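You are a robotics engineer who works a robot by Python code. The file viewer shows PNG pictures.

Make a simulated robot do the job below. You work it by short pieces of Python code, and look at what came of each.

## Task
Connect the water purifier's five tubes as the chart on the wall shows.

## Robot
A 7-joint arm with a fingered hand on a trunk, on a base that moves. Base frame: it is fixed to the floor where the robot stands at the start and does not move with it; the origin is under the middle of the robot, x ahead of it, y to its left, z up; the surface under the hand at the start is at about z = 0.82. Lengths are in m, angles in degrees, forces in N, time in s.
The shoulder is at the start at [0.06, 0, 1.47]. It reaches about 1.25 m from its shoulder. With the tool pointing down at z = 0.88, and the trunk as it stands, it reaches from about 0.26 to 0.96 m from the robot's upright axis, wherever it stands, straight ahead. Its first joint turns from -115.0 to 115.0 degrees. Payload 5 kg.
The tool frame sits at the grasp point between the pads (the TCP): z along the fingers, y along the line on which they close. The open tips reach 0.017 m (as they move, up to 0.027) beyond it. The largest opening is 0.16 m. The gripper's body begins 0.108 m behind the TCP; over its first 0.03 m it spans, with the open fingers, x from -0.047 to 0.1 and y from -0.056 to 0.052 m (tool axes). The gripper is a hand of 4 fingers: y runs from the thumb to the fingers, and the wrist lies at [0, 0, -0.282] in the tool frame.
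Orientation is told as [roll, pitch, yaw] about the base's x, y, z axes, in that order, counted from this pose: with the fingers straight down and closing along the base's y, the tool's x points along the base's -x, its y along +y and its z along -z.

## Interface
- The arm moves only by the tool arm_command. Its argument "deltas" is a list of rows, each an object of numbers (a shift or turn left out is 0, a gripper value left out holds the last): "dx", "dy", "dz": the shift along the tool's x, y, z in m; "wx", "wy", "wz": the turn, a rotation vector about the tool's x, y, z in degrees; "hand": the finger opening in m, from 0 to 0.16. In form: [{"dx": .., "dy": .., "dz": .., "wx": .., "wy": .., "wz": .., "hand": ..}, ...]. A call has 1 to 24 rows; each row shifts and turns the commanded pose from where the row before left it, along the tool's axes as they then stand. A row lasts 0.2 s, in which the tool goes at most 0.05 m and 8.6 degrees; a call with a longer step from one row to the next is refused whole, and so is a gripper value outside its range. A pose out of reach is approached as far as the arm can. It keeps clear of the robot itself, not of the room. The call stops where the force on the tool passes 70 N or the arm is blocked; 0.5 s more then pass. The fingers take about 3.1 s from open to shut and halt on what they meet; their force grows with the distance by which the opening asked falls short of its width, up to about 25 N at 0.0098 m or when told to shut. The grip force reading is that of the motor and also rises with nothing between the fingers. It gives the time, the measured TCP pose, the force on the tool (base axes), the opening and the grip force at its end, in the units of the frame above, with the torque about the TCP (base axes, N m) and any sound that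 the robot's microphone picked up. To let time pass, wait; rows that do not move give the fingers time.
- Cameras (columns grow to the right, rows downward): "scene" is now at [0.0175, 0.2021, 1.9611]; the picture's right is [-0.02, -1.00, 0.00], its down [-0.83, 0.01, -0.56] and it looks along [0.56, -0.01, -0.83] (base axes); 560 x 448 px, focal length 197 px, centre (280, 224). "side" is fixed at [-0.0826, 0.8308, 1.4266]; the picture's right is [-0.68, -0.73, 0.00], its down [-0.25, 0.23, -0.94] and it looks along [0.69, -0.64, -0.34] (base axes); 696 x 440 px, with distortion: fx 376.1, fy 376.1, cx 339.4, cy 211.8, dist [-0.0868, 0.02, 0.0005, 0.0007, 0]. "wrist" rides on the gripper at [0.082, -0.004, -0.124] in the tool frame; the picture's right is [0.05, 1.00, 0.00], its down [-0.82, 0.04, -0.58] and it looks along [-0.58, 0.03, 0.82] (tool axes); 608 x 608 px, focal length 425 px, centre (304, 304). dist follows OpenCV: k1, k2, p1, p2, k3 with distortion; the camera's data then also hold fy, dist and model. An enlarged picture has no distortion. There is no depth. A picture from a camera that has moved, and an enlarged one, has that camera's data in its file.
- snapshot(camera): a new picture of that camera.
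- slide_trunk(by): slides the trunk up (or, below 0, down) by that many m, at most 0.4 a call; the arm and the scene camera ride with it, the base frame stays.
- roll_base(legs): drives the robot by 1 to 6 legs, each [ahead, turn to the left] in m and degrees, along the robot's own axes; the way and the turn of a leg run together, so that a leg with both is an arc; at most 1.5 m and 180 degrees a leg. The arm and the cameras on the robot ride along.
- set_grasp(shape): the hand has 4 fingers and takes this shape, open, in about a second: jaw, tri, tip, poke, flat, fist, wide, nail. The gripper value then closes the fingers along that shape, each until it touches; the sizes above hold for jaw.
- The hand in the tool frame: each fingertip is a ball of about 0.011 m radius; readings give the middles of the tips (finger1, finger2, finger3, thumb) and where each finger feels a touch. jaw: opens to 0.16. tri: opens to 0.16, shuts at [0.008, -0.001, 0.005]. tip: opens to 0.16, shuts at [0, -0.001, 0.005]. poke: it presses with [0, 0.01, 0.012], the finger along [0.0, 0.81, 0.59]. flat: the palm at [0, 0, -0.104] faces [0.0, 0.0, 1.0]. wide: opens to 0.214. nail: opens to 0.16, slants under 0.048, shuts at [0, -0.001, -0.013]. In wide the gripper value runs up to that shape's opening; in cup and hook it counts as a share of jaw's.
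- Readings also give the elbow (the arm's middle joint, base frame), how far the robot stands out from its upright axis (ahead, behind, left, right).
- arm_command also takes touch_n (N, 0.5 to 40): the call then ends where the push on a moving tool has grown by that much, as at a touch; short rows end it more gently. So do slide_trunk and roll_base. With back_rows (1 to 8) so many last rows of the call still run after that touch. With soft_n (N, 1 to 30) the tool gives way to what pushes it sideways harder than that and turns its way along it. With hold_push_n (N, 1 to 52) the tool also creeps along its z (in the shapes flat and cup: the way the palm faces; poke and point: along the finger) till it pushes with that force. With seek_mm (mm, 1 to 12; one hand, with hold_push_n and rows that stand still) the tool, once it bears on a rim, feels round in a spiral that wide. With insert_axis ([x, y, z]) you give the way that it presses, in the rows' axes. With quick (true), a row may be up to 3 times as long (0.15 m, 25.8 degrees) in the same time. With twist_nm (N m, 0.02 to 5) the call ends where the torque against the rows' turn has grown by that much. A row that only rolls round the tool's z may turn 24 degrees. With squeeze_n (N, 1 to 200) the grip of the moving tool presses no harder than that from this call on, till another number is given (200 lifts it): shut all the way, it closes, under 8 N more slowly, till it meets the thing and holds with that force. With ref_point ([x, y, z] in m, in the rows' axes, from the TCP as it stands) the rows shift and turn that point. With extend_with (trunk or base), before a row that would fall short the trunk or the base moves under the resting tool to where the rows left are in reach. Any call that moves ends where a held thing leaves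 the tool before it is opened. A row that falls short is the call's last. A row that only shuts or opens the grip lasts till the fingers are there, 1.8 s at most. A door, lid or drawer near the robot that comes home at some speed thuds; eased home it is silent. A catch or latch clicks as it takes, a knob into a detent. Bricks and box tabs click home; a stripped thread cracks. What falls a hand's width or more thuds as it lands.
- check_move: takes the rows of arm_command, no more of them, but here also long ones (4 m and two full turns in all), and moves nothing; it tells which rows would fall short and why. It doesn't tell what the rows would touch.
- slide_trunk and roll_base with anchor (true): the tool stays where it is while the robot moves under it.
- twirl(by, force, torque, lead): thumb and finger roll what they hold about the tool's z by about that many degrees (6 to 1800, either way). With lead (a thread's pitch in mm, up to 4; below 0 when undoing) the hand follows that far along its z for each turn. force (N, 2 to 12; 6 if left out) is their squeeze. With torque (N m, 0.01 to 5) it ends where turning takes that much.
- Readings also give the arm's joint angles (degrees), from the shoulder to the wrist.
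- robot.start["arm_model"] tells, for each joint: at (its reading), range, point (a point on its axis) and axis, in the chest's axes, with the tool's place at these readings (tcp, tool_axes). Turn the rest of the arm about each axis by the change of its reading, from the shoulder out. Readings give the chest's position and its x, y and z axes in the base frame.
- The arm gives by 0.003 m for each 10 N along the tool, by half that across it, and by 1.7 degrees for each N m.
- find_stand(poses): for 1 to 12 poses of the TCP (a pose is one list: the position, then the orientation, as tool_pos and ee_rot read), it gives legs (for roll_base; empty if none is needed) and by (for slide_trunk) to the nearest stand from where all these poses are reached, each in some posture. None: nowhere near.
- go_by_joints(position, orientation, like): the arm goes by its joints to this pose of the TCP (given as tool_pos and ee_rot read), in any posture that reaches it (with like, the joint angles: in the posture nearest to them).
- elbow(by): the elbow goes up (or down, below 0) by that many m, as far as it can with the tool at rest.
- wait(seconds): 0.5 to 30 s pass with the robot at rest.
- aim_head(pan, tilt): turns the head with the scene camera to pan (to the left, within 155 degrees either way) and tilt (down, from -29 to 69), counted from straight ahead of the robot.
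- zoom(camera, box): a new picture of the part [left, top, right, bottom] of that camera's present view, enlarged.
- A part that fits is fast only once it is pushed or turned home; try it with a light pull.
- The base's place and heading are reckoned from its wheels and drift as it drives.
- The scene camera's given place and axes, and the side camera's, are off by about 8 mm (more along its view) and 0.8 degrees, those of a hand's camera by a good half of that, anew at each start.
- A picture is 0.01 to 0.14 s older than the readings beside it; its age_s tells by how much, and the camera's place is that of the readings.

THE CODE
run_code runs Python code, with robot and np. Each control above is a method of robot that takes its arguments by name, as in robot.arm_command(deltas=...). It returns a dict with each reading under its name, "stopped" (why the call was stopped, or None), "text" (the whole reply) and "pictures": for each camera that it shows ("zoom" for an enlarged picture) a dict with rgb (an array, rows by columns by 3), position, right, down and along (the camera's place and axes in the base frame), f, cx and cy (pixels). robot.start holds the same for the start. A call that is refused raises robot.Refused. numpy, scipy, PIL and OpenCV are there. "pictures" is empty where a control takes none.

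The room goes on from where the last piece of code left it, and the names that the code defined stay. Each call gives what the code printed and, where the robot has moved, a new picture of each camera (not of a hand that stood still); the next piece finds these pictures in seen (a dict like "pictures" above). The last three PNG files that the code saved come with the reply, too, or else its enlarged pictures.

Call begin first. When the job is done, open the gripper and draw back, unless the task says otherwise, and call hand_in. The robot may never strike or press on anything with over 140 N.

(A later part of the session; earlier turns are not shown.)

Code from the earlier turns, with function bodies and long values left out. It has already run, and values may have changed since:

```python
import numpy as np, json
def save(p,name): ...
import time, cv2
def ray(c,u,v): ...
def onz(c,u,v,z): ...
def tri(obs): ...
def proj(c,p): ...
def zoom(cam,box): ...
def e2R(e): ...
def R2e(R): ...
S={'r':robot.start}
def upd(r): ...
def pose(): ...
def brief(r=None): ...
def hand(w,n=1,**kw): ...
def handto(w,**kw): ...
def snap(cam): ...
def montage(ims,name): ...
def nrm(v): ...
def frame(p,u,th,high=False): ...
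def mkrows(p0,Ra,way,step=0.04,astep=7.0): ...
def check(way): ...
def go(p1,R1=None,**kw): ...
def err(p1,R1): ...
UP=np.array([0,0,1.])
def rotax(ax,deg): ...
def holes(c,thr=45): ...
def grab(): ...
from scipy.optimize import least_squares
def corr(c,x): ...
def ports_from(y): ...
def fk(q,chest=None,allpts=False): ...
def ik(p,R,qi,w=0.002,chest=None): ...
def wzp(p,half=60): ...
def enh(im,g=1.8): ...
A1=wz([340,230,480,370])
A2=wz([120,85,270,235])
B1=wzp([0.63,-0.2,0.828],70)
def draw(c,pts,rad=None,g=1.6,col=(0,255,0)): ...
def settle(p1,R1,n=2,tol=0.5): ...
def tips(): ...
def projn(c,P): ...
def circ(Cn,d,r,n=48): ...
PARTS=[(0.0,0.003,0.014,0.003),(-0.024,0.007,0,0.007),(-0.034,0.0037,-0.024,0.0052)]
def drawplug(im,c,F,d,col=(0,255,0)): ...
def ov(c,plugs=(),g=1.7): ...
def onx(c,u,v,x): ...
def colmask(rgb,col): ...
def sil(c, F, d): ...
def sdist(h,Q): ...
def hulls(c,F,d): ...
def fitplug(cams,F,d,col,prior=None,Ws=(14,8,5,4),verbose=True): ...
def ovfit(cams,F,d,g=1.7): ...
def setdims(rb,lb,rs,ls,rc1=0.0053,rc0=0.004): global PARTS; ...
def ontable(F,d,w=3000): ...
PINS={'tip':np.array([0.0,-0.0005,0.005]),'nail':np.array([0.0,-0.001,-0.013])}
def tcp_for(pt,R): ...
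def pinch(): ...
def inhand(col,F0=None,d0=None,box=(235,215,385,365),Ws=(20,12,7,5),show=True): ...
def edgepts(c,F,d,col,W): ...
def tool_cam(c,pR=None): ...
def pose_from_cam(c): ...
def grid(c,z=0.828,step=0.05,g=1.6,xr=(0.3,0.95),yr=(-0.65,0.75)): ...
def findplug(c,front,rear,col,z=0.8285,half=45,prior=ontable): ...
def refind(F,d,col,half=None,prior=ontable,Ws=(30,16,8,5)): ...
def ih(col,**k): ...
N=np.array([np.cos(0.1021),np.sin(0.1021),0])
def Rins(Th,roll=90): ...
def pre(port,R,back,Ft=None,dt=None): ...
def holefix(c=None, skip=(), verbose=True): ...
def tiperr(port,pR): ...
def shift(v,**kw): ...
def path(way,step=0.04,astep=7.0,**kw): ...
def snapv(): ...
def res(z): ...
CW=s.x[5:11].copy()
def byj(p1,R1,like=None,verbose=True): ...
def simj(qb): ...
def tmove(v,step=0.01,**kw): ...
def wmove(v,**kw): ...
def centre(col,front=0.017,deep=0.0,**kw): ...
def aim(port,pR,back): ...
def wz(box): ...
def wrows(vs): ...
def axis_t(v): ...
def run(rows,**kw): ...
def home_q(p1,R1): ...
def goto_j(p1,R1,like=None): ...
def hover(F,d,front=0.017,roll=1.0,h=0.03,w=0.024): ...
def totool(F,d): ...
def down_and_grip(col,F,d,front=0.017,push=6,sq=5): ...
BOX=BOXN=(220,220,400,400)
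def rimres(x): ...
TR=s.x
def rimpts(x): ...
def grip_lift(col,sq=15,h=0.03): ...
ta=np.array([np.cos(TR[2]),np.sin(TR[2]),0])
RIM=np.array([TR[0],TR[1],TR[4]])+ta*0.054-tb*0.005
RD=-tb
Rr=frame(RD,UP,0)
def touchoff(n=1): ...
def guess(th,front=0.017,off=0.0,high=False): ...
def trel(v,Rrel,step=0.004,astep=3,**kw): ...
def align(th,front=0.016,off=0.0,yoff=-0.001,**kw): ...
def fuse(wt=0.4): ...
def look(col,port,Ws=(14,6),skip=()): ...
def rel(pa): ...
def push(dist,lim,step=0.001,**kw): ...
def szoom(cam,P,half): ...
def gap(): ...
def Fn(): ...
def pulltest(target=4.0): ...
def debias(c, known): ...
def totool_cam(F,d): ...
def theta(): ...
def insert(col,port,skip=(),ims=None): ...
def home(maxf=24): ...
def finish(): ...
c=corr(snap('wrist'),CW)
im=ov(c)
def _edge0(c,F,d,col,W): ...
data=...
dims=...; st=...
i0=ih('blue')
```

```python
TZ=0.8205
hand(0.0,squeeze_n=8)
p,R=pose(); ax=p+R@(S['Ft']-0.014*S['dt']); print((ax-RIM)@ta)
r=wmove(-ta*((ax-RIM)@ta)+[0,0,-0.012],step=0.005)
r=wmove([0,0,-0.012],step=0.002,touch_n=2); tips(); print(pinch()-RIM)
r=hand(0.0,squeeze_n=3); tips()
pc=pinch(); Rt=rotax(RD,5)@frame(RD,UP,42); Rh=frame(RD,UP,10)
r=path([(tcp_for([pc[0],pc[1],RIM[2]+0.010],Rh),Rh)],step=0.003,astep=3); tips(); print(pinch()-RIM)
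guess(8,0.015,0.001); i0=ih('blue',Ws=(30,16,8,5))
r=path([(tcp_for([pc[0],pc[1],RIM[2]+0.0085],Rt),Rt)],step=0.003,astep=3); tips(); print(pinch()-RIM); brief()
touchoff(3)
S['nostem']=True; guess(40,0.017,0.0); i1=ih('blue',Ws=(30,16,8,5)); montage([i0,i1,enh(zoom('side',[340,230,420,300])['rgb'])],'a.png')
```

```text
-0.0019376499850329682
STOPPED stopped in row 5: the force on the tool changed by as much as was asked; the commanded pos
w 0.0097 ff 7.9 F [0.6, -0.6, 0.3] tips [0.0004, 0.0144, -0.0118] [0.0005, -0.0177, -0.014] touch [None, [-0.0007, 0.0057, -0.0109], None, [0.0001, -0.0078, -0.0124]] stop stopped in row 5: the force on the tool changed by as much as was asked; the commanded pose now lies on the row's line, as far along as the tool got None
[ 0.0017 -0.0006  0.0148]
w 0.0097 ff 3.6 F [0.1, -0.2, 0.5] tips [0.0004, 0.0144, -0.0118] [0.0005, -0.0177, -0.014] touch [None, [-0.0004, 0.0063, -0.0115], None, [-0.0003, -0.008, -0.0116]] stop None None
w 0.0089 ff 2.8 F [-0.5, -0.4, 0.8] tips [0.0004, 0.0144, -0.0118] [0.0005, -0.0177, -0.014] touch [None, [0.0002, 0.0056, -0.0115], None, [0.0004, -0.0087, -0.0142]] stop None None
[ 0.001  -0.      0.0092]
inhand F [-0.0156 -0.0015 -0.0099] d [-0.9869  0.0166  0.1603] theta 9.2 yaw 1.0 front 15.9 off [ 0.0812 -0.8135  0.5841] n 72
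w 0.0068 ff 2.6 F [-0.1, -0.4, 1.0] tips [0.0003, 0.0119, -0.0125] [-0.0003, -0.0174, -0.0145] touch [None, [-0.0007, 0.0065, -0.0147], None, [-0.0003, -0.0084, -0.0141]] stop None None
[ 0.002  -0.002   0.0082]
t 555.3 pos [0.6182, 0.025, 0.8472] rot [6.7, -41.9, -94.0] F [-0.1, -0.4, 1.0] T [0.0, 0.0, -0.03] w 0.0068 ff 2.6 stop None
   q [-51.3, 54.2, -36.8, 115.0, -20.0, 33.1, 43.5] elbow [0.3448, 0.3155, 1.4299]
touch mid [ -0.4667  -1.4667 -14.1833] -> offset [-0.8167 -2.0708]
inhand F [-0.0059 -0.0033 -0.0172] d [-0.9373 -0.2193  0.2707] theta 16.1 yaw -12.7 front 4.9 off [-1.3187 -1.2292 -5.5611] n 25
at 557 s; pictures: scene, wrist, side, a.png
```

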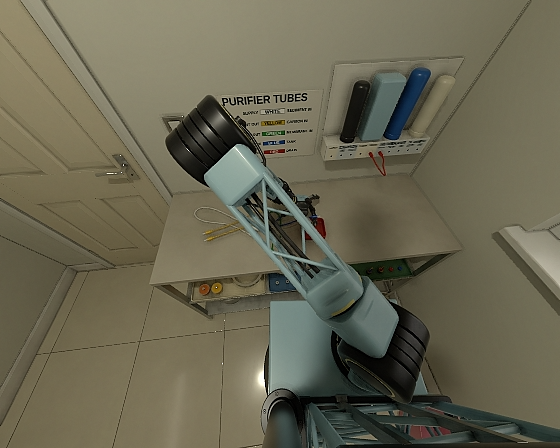

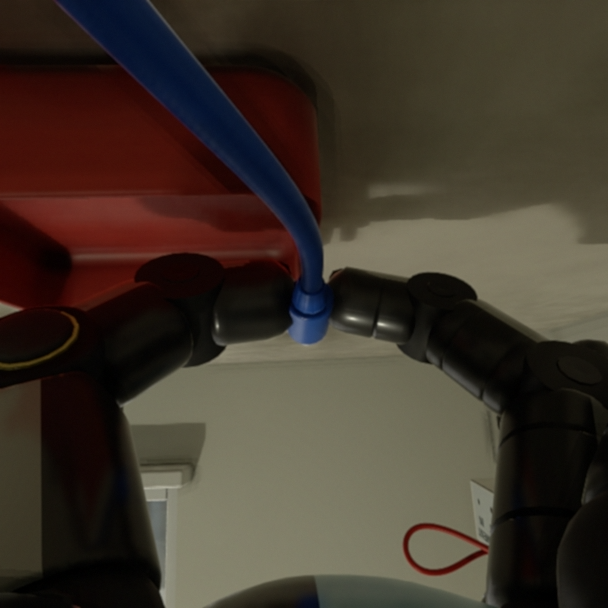

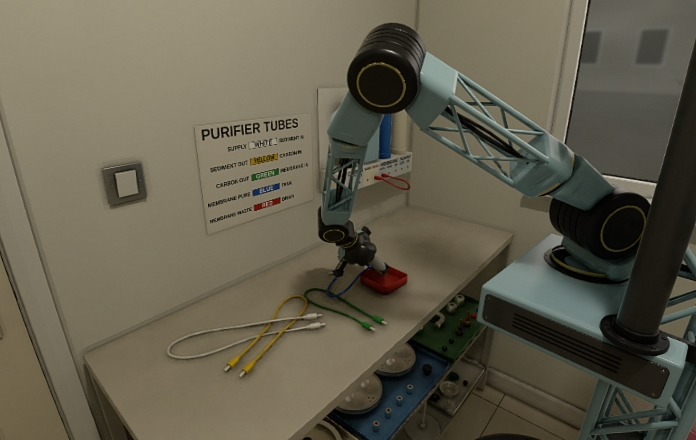

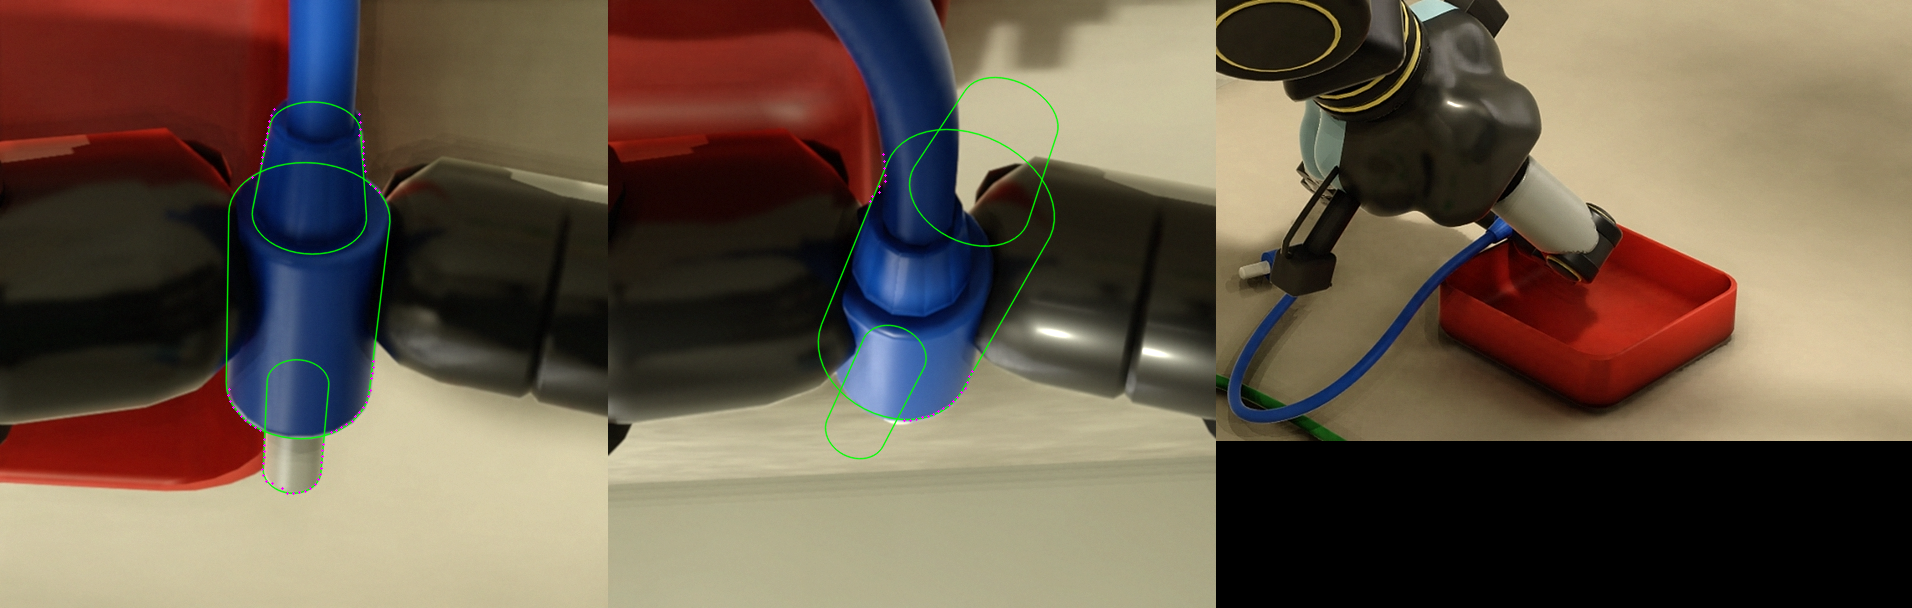

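```python
r=hand(0.0155); tips()
r=wmove(RD*0.006+[0,0,0.002],step=0.002); print(pinch()-RIM)
S['nostem']=False; guess(27,0.016,-0.001); i0=ih('blue',Ws=(30,16,8,5)); montage([i0,enh(zoom('side',[340,230,420,300])['rgb'])],'a.png')
```

```text
w 0.0152 ff 0.0 F [-0.1, 0.0, 0.0] tips [-0.0001, 0.0172, -0.0115] [-0.0005, -0.0209, -0.0137] touch None stop None None
[ 0.0018 -0.0075  0.0097]
inhand F [-0.0155  0.001  -0.0026] d [-0.9921  0.1009 -0.0746] theta -4.3 yaw 5.8 front 14.8 off [-0.8119  0.5464 11.5386] n 58
at 560 s; pictures: scene, wrist, side, a.png
```

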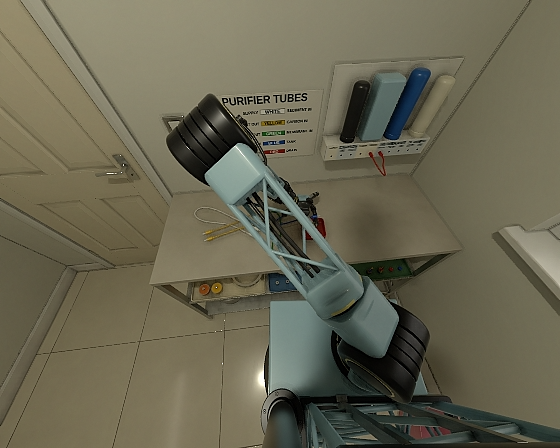

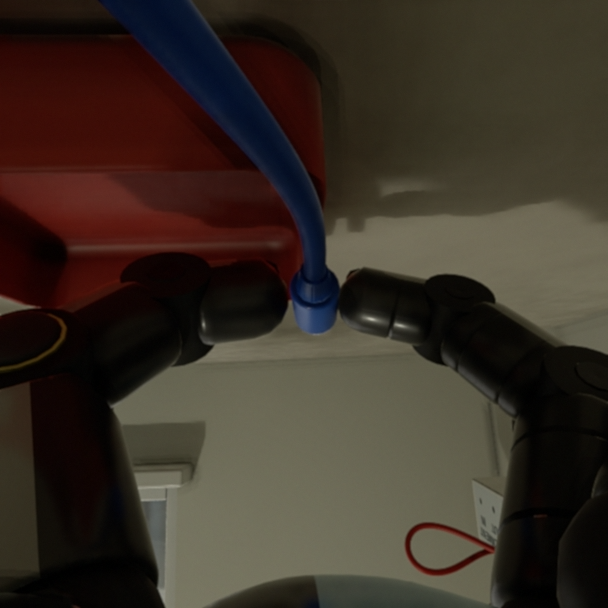

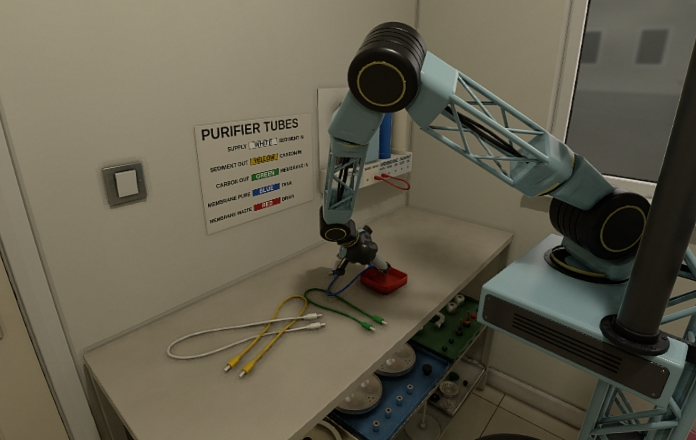

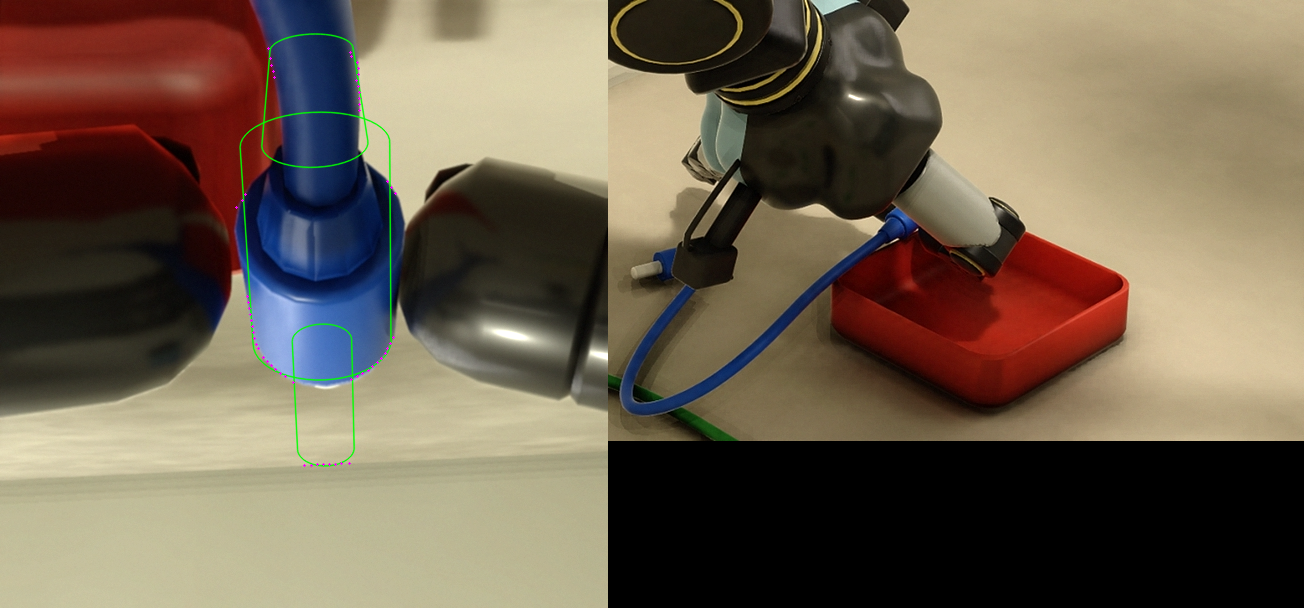

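```python
def rearedge(c,F,d,W):
    _,rgb,m=c['_pre']; Cn=F-PARTS[1][0]*-1*d*-1 if False else F+PARTS[1][0]*d
    P3=circ(Cn,d,0.0072,40); Q=projn(c,P3); cen=proj(c,Cn); fr=proj(c,F)-cen
    if np.linalg.norm(fr)<8: return []
    fr=fr/np.linalg.norm(fr); E=[]; t=np.arange(-W-2,W+2.1,1.0); wt=(np.abs(t)<=W)*(1-0.5*(t/W)**2)
    for i,q in enumerate(Q):
        tg=Q[(i+1)%40]-Q[i-1]; n=np.array([tg[1],-tg[0]]); n/=np.linalg.norm(n)
        if n@(q-cen)<0:n=-n
        if n@fr<0.55: continue
        xy=(q+np.outer(t,n)-.5).astype(np.float32)[None]
        pr=cv2.remap(rgb,xy[...,0],xy[...,1],cv2.INTER_LINEAR)[0].mean(1); sc=np.gradient(pr); j=np.argmax(sc*wt)
        if (sc*wt)[j]<0.6: continue
        E.append((3,q+t[j]*n))
    return E
def fit2(c,F,d,col,Ws=(10,6,4),sp=0.002,sd=4.0,rear=True,cone=False):
    F0=np.array(F,float);d0=nrm(d);F,d=F0.copy(),d0.copy();a=nrm(np.cross(d0,[0.1,0.9,0.2]) if abs(d0[1])<0.7 else np.cross(d0,[0,0,1.]));b=np.cross(d0,a);x=np.zeros(5)
    M0=F0-0.016*d0
    def un(x):
        d1=nrm(d0+(a*x[3]+b*x[4])*0.03); return M0+x[:3]*1e-3+0.016*d1,d1
    for W in Ws:
        E=[e for e in edgepts(c,F,d,col,W) if cone or e[0]!=2]
        # drop points in the strip where the tube leaves
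        p0=proj(c,F-0.030*d); ax=proj(c,F-0.06*d)-p0; rr=0.0052*c['f']/((F-0.03*d-c['position'])@c['along'])
        if np.linalg.norm(ax)>1:
            ax=ax/np.linalg.norm(ax); E=[e for e in E if e[0]==2 or not((e[1]-p0)@ax>-rr and abs(np.cross(np.r_[ax,0],np.r_[e[1]-p0,0])[2])<rr)]
        if rear: E+=rearedge(c,F,d,min(W,8))
        Qs=[np.array([e[1] for e in E if e[0]==k]) for k in range(4)]
        def f(x):
            F1,d1=un(x);hs=hulls(c,F1,d1);r=[sdist(hs[k],Qs[k])*(1,1,0.3)[k] for k in range(3) if len(Qs[k])]
            if len(Qs[3]): r.append(0.6*sdist(cv2.convexHull(projn(c,circ(F1+PARTS[1][0]*d1,d1,0.0072)).astype(np.float32))[:,0],Qs[3]))
            return np.concatenate(r+[np.zeros(0)])
        Pm=np.diag([2e-3/sp]*3+[2*1.72/sd]*2)
        for it in range(3):
            r0=f(x);J=np.array([(f(x+e*0.05)-r0)/0.05 for e in np.eye(5)]).T.reshape(len(r0),5);w=1/(1+(r0/(1.0+W/4))**2)
            x=x-np.linalg.solve(J.T@(J*w[:,None])+Pm@Pm,J.T@(w*r0)+Pm@Pm@x)
        F,d=un(x)
    S['Es']=[E]; S['res']=np.median(np.abs(f(x))) if len(E) else 99
    return F,d
def ih2(col,z=None,**kw):
    z=z or wz(BOX); zt=tool_cam(z); ft=np.array(S['r']['fingertips']); zt['occ']=[(ft[1],0.0112),(ft[3],0.0132)]
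    Ft,dt=fit2(zt,S['Ft'],S['dt'],col,**kw)
    S['Ft'],S['dt']=Ft,dt; pn=PINS[S['r']['shape']]; s=(Ft-pn)@dt; off=(Ft-s*dt)-pn
    print('inhand theta %.1f yaw %.1f'%(theta(),np.degrees(np.arcsin(dt[1]))),'front %.1f'%(s*1000),'off',(off*1000).round(1),'n',[sum(e[0]==k for e in S['Es'][0]) for k in range(4)],'res %.2f'%S['res'])
    im=ovfit([zt],Ft,dt)[0]; cv2.polylines(im,[np.round(projn(zt,circ(Ft+PARTS[1][0]*dt,dt,0.0072))*16).astype(np.int32)],True,(255,255,0),1,cv2.LINE_AA,4)
    return im
S['nostem']=True; guess(32,0.016,0.001); S['Ft']=S['Ft']+[0,0.0015,0]; S['dt']=nrm(S['dt']+[0,0.05,0])
t=time.time(); i0=ih2('blue',z=S['zlast'],Ws=(20,12,6,4),sp=0.004,sd=8); print(time.time()-t); montage([i0],'a.png')
```

```text
inhand theta 33.9 yaw 4.5 front 11.4 off [0.1 0.8 0.1] n [0, 45, 0, 11] res 0.42
0.38253355026245117
at 560 s; pictures: a.png
```

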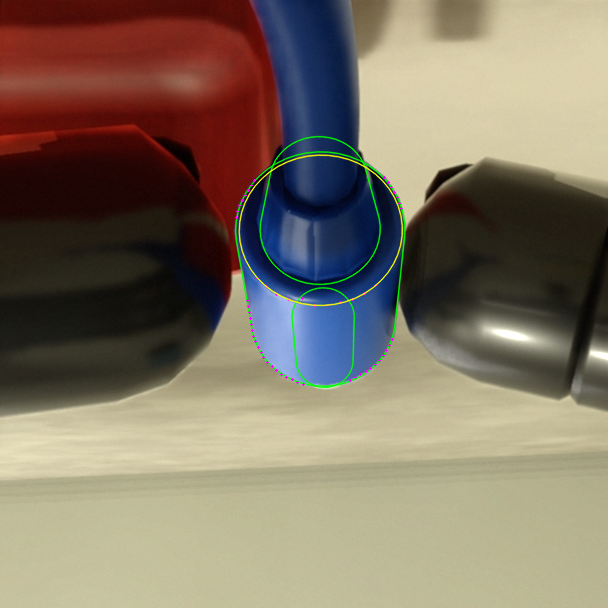

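```python
r=hand(0.020)
i0=ih2('blue',Ws=(12,6,4))
align(theta(),front=0.016,off=0.0); tips()
i1=ih2('blue',Ws=(12,6,4))
r=hand(0.0,squeeze_n=4); tips(); touchoff(4)
i2=ih2('blue',Ws=(12,6,4))
montage([i0,i1,i2],'a.png')
```

```text
inhand theta 34.1 yaw 12.6 front 12.4 off [0.9 2.1 0.4] n [0, 39, 0, 11] res 0.69
align [ 4.2646  3.8713 -1.8957] [ -7.0861  -0.     -10.4606]
w 0.0191 ff 0.0 F [0.5, -0.1, 1.0] tips [-0.0001, 0.0213, -0.0112] [0.0, -0.0229, -0.014] touch None stop None None
inhand theta 41.2 yaw 10.1 front 16.5 off [1.6 1.2 1.5] n [0, 19, 0, 5] res 0.40
w 0.0125 ff 4.1 F [0.3, 0.5, 0.4] tips [0.0006, 0.0157, -0.0118] [-0.0001, -0.0195, -0.0144] touch [None, [-0.0001, 0.0067, -0.0134], None, [0.0005, -0.0075, -0.0104]] stop None None
touch mid [  0.0375  -0.5375 -11.4125] -> offset [0.0656 2.7781]
inhand theta 36.3 yaw -3.3 front 15.4 off [0.8 0.2 1.1] n [0, 25, 0, 12] res 0.27
at 565 s; pictures: scene, wrist, side, a.png
```

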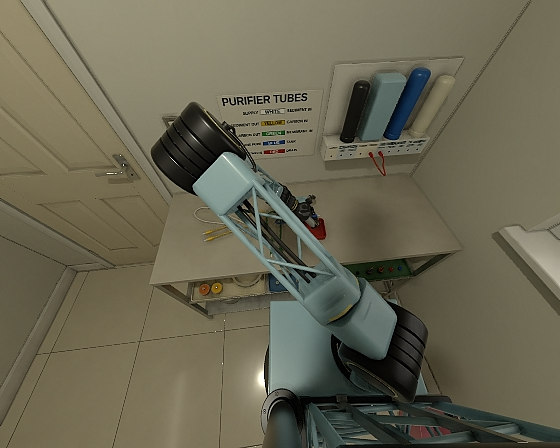

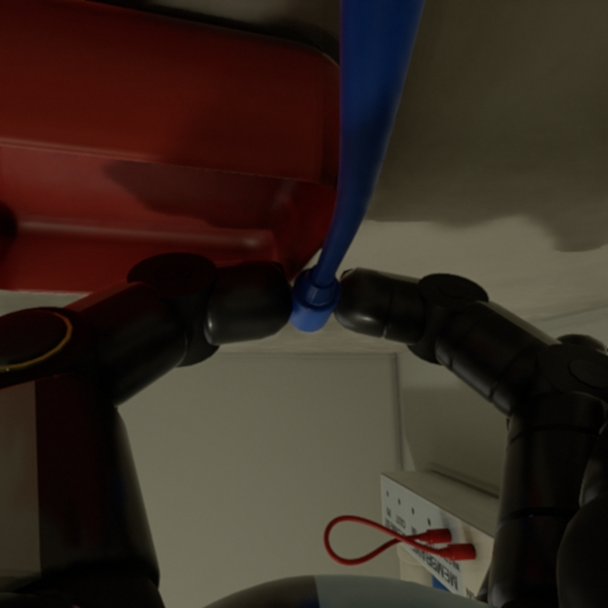

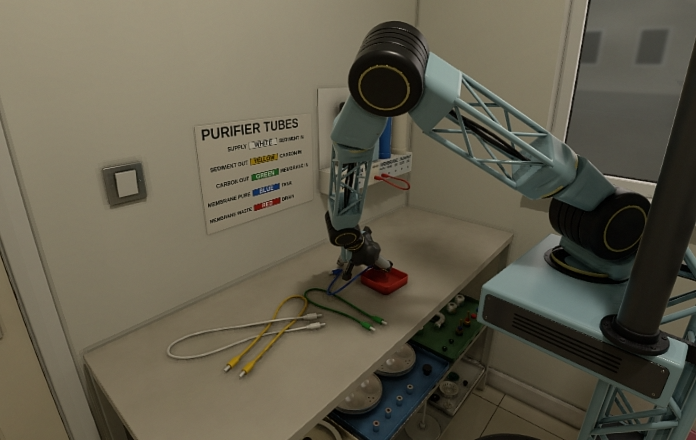

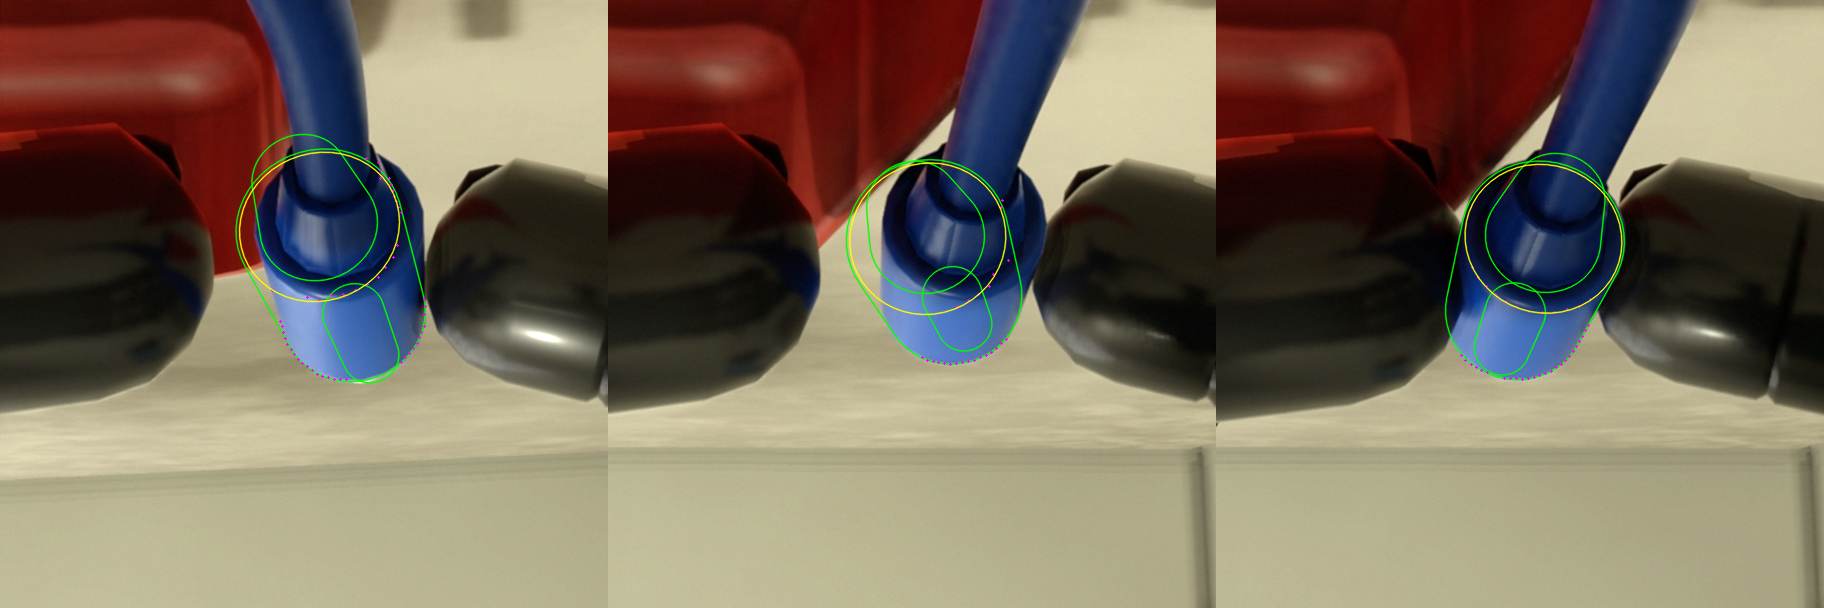

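```python
r=hand(0.0,squeeze_n=2.5); print(pinch()-RIM)
r=wmove([0,0,-0.002],step=0.001); tips(); print(pinch()-RIM); touchoff(4)
i2=ih2('blue',Ws=(16,8,4))
montage([i2,enh(zoom('side',[340,230,420,300])['rgb'])],'a.png')
```

```text
[ 0.0052 -0.0029  0.0104]
w 0.0123 ff 2.0 F [-1.0, -0.7, 1.2] tips [0.0006, 0.0157, -0.0118] [-0.0001, -0.0195, -0.0144] touch [None, [0.0005, 0.0071, -0.0121], None, [-0.0021, -0.0092, -0.0064]] stop None None
[ 0.0053 -0.0022  0.0077]
touch mid [-0.8625 -0.95   -9.775 ] -> offset [-1.5094  5.6437]
inhand theta 40.1 yaw -5.4 front 14.6 off [-0.   0.6  0. ] n [0, 33, 0, 13] res 0.34
at 569 s; pictures: scene, wrist, side, a.png
```

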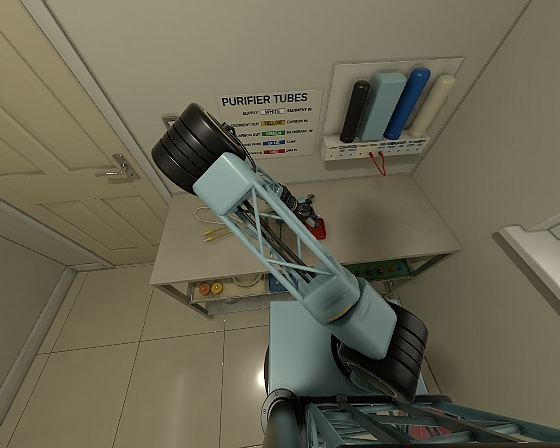

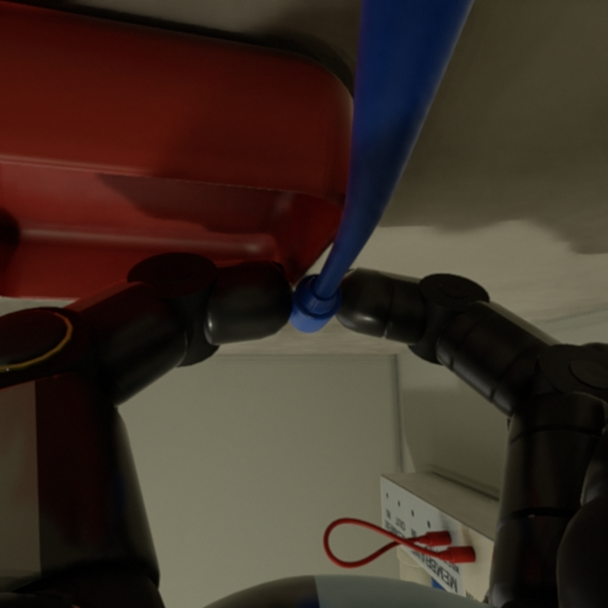

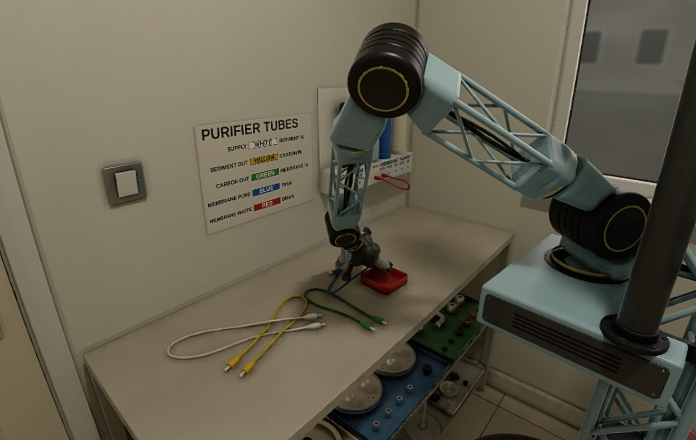

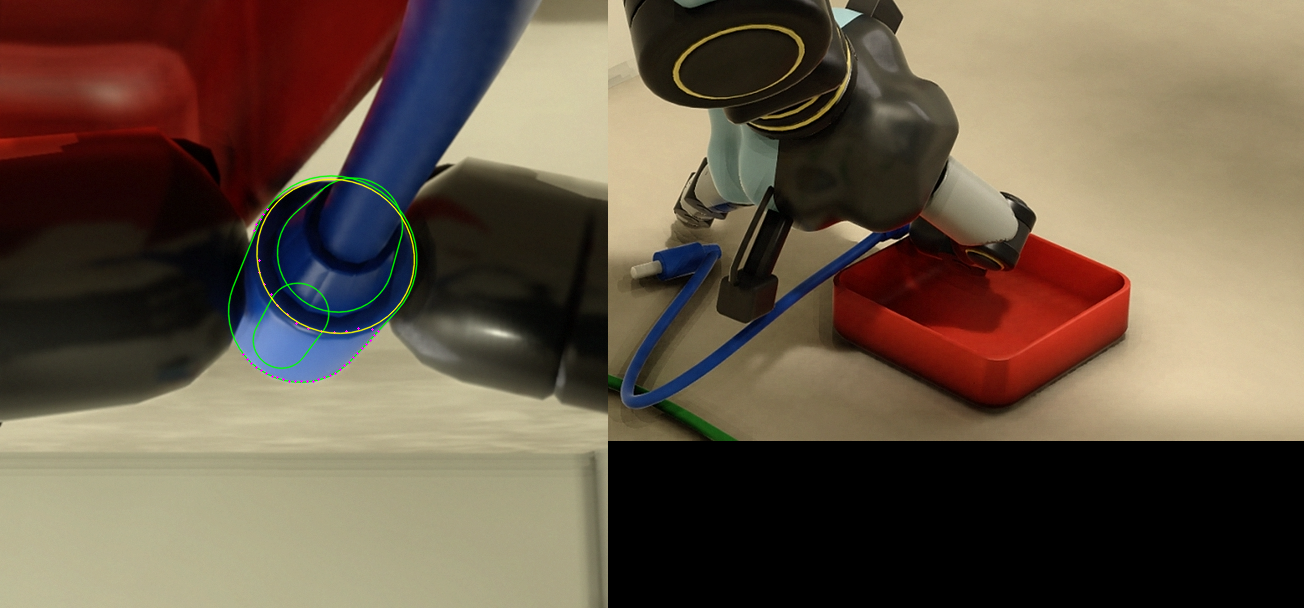

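```python
hand(0.0,squeeze_n=10); r=wmove([0,0,0.025],step=0.008); hand(0.0,squeeze_n=20); tips(); touchoff(4)
i2=ih2('blue',Ws=(20,12,6,4),sp=0.003,sd=6)
montage([i2],'a.png')
```

```text
w 0.0097 ff 20.2 F [0.3, 0.4, 0.7] tips [0.0008, 0.0162, -0.0121] [-0.0002, -0.0171, -0.0144] touch [None, [0.0001, 0.007, -0.0129], None, [0.0005, -0.0075, -0.0135]] stop None None
touch mid [ -0.1     -0.7125 -13.375 ] -> offset [-0.175  -0.6563]
inhand theta 39.1 yaw -4.9 front 14.6 off [-0.4  0.5 -0.4] n [0, 34, 0, 13] res 0.37
at 574 s; pictures: scene, wrist, side, a.png
```

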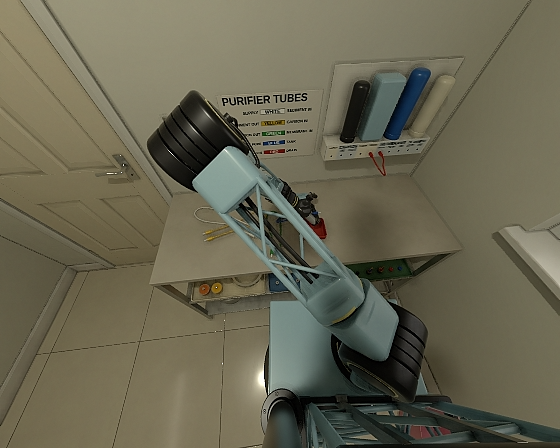

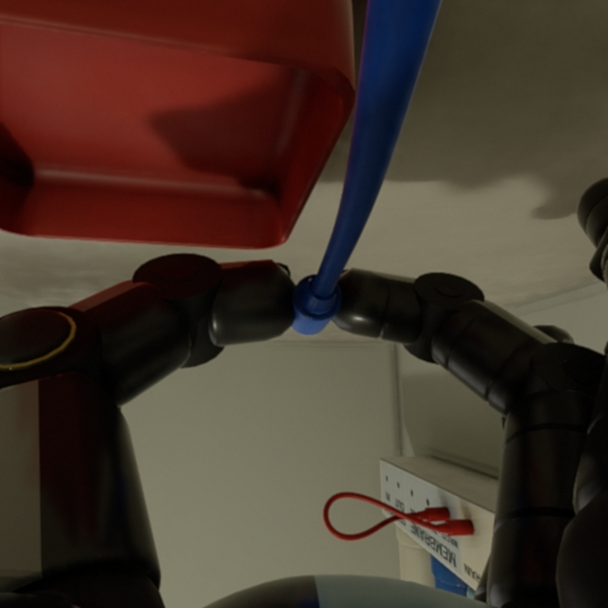

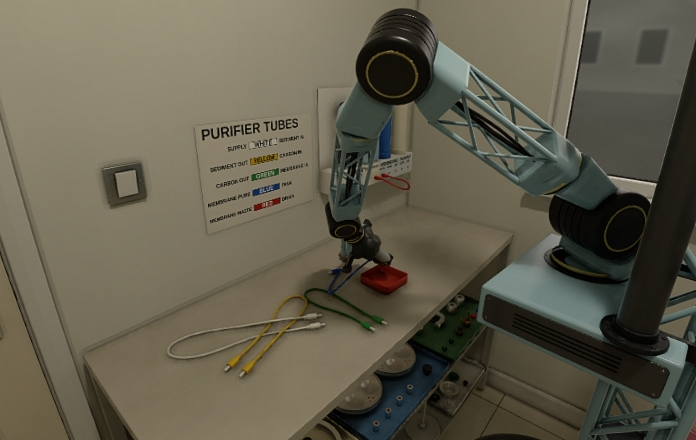

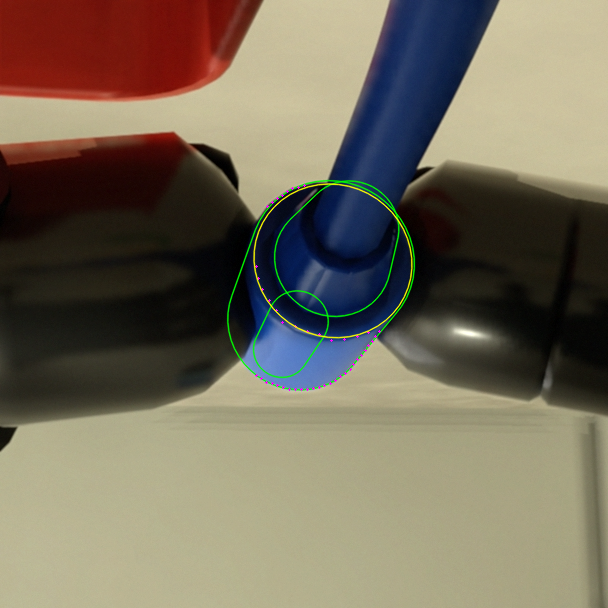

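```python
p,R=pose()
Rs=rotax(UP,20)@frame(N,UP,10)
r=path([(p+[0.04,0.02,0.10],frame(RD,UP,25)),([0.67,-0.02,1.10],frame(nrm([1,-1.5,0]),UP,12)),([0.66,-0.22,1.10],frame(nrm([1,-0.2,0]),UP,10)),([0.67,-0.36,1.08],Rs)],step=0.025,astep=5); brief(); tips(); touchoff(2)
i0=ih2('blue',Ws=(20,12,6,4),sp=0.003,sd=6); montage([i0,enh(zoom('side',[340,120,480,280])['rgb'])],'a.png')
```

```text
t 581.7 pos [0.6707, -0.3605, 1.0762] rot [0.6, -10.1, 25.7] F [-0.9, 0.5, -0.2] T [-0.02, -0.02, -0.01] w 0.0095 ff 19.9 stop None
   q [38.0, 29.4, 5.0, 95.3, 8.5, 51.1, -154.6] elbow [0.2834, -0.174, 1.5797]
w 0.0095 ff 19.9 F [-0.9, 0.5, -0.2] tips [0.0008, 0.0162, -0.0121] [-0.0002, -0.0171, -0.0144] touch [None, [0.0001, 0.0061, -0.0132], None, [0.0004, -0.0085, -0.0148]] stop None None
touch mid [  0.125  -0.125 -13.85 ] -> offset [ 0.2188 -1.4875]
inhand theta 36.8 yaw -3.6 front 14.3 off [-0.5  0.3 -0.6] n [0, 25, 0, 7] res 0.27
at 585 s; pictures: scene, wrist, side, a.png
```

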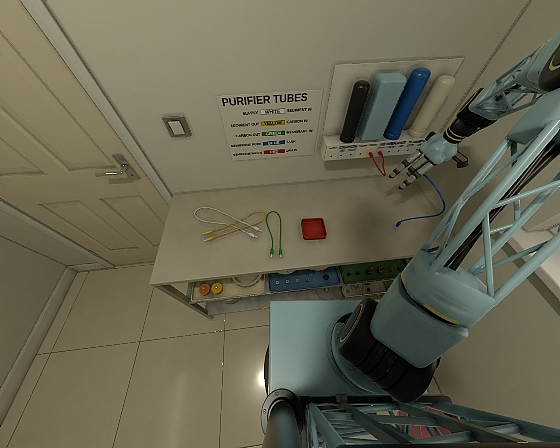

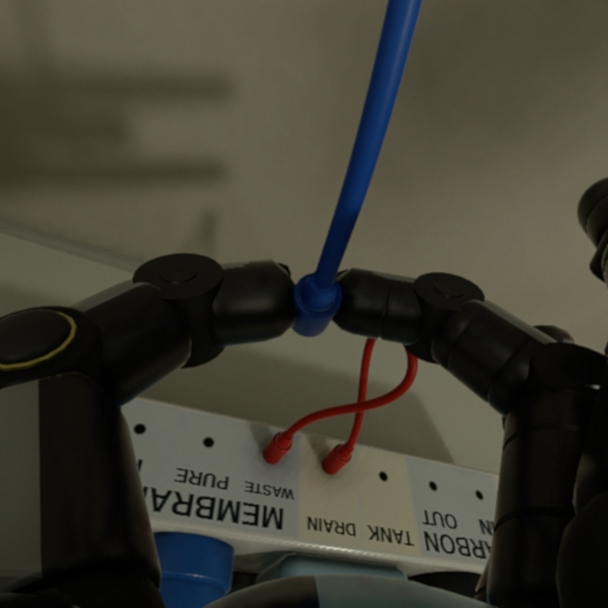

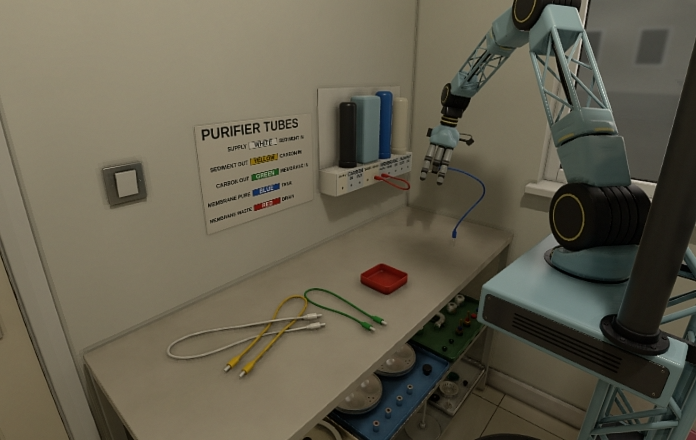

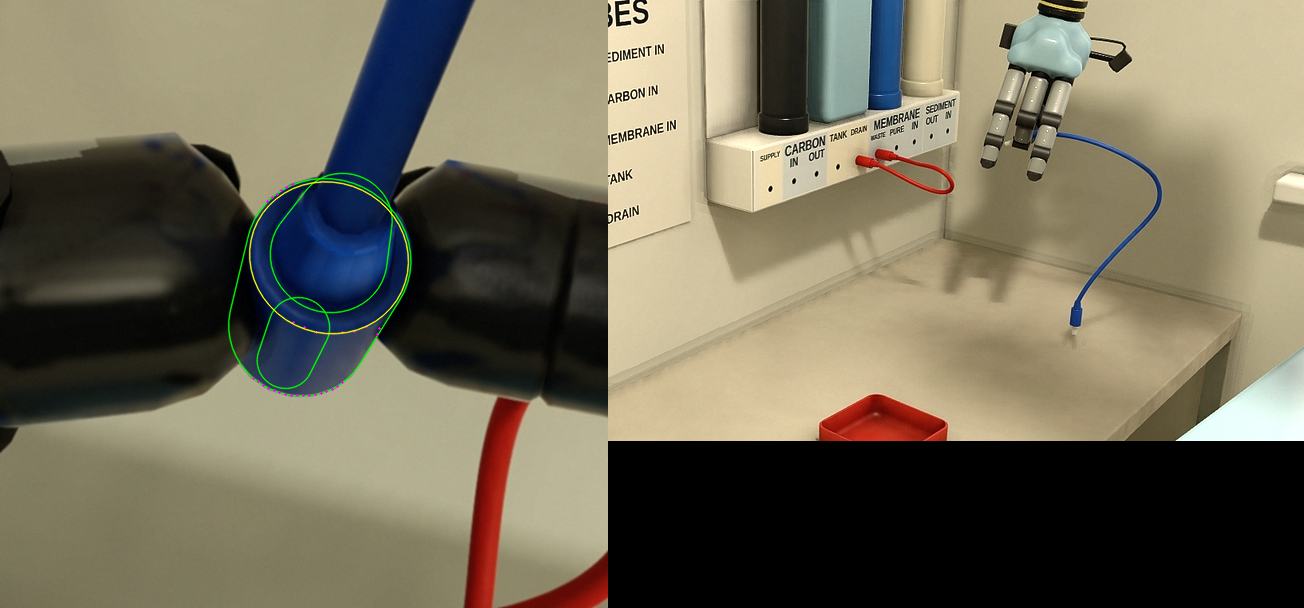

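```python
import inspect
brief()
print({k:(v if not hasattr(v,'shape') or v.size<10 else v.shape) for k,v in S.items()})
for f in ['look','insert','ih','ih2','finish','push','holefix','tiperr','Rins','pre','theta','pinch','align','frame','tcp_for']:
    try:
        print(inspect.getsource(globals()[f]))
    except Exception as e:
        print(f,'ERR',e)
```

```text
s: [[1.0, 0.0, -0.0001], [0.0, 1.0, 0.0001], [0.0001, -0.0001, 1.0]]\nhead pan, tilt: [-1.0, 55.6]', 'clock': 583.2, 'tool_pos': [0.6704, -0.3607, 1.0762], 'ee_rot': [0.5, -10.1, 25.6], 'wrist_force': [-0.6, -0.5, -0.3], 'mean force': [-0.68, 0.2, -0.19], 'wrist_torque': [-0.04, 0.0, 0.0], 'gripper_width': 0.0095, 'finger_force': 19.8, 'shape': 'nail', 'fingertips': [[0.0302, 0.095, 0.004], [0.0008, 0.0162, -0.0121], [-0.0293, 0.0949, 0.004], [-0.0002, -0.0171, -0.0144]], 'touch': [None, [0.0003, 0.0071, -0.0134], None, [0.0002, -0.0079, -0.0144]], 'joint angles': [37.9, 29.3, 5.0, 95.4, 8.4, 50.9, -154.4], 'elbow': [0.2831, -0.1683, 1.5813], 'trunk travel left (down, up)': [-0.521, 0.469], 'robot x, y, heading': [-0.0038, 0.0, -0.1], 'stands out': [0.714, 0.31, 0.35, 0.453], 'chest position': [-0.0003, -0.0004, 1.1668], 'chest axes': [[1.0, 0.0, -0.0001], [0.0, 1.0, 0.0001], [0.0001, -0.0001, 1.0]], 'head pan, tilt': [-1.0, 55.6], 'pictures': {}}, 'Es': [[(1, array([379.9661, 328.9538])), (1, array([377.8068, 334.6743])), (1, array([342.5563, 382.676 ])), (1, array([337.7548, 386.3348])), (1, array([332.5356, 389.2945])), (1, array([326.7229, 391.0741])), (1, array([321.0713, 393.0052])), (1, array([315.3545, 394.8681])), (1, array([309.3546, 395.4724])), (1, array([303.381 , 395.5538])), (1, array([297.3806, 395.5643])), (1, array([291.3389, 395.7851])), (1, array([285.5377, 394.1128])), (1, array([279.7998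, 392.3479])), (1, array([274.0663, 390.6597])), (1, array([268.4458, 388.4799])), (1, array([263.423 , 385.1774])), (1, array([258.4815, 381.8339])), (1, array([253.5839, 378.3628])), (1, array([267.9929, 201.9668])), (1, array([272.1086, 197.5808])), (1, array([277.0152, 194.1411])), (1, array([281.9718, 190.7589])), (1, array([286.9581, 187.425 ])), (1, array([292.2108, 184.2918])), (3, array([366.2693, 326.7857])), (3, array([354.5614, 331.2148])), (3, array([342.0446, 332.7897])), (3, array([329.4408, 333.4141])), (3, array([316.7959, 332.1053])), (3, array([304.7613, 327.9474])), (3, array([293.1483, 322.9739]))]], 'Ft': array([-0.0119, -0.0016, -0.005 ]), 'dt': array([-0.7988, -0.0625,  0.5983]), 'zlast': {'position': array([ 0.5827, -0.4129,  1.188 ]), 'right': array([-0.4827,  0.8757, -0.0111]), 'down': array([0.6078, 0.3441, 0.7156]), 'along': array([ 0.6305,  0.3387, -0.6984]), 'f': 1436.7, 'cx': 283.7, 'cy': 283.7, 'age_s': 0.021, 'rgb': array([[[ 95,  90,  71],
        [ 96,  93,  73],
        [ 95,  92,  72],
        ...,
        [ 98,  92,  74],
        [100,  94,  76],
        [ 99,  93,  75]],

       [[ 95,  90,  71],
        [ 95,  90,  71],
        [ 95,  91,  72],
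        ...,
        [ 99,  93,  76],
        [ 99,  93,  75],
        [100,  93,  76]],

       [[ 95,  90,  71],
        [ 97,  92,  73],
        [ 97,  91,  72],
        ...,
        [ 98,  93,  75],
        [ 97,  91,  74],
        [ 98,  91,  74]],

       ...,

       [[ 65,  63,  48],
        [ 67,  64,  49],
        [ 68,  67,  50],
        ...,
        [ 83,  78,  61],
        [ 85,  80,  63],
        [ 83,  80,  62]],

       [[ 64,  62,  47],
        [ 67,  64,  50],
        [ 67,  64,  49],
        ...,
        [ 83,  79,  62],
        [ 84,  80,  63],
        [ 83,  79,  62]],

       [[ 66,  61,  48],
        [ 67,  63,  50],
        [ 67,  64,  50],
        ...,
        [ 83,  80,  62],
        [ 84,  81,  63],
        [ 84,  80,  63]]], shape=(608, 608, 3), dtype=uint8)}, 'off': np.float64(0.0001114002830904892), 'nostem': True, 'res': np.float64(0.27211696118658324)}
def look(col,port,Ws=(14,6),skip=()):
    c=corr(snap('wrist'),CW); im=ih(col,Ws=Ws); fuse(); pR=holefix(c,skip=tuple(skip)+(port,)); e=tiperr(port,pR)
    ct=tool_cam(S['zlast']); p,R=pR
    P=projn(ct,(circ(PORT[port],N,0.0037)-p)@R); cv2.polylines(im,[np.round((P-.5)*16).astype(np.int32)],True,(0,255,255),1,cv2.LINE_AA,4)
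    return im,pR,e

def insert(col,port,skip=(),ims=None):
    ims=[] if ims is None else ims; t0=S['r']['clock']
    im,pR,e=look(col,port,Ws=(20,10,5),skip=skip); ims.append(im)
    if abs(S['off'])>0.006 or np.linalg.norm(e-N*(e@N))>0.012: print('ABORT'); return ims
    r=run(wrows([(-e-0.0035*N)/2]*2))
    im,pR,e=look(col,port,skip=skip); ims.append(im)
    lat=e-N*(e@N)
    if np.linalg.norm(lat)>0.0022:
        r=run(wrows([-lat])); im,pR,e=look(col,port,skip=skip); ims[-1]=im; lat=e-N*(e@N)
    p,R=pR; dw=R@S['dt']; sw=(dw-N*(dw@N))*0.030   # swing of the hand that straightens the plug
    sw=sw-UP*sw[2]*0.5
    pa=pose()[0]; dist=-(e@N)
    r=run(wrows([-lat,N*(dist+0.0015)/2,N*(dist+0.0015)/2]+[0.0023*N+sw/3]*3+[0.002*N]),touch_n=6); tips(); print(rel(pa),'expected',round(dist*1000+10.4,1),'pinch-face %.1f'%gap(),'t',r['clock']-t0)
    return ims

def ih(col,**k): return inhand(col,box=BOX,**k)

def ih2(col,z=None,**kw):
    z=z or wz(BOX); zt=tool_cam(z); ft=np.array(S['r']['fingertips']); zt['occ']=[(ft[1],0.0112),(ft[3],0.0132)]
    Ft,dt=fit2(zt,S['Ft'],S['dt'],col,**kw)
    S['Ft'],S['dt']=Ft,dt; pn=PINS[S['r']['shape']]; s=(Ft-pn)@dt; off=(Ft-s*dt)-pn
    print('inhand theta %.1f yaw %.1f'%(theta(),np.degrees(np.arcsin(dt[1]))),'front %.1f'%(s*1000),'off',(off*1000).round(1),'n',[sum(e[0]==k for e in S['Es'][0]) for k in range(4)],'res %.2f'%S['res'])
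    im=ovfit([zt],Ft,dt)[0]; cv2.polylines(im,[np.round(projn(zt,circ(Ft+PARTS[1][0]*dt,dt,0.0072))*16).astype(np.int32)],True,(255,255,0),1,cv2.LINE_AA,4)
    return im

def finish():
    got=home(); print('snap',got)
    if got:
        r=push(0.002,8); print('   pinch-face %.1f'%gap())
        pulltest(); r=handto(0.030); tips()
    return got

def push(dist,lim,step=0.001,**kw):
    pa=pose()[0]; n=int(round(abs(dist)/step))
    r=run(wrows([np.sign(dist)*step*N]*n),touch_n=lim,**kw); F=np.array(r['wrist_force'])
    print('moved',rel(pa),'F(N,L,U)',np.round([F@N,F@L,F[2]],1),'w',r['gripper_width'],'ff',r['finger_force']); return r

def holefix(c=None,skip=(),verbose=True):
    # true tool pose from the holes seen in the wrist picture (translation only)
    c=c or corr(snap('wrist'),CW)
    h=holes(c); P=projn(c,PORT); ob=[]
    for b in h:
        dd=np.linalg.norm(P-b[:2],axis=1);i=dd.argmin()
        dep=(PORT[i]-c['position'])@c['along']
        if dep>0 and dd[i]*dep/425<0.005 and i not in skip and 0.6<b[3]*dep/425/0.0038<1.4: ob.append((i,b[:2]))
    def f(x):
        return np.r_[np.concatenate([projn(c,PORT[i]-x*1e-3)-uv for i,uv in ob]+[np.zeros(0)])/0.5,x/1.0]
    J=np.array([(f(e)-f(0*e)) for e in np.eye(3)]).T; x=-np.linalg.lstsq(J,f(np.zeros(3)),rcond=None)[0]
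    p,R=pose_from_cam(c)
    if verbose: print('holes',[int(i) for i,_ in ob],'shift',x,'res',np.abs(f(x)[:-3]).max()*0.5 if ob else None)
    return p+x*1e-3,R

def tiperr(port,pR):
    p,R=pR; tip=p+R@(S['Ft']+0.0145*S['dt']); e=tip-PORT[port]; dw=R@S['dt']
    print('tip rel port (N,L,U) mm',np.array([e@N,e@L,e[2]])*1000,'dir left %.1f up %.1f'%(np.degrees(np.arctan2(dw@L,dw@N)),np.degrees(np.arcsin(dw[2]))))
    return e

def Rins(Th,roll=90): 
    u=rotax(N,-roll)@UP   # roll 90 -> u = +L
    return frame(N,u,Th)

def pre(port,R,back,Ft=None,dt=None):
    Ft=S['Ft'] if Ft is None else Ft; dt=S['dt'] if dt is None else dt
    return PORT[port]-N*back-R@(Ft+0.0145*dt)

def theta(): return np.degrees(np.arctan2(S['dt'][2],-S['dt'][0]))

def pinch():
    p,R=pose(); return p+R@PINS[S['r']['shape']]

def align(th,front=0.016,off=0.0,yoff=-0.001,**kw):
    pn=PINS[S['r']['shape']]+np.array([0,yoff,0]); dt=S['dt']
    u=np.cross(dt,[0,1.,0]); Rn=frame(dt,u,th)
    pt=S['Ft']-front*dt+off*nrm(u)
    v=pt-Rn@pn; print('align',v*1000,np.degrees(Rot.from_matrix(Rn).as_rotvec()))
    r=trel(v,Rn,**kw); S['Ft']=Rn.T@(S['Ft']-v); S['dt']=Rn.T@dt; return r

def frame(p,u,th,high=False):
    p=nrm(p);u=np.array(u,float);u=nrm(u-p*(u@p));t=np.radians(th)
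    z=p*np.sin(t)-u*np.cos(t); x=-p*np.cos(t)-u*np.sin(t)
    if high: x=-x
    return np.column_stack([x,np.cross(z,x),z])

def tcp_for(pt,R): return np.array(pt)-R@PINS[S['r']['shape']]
at 585 s; pictures: none, as the robot has not moved
```

```python
a=snap('scene');b=snap('wrist');c=snap('side')
montage([a['rgb'],b['rgb'],c['rgb']],'a.png')
```

```text
at 585 s; pictures: a.png
```

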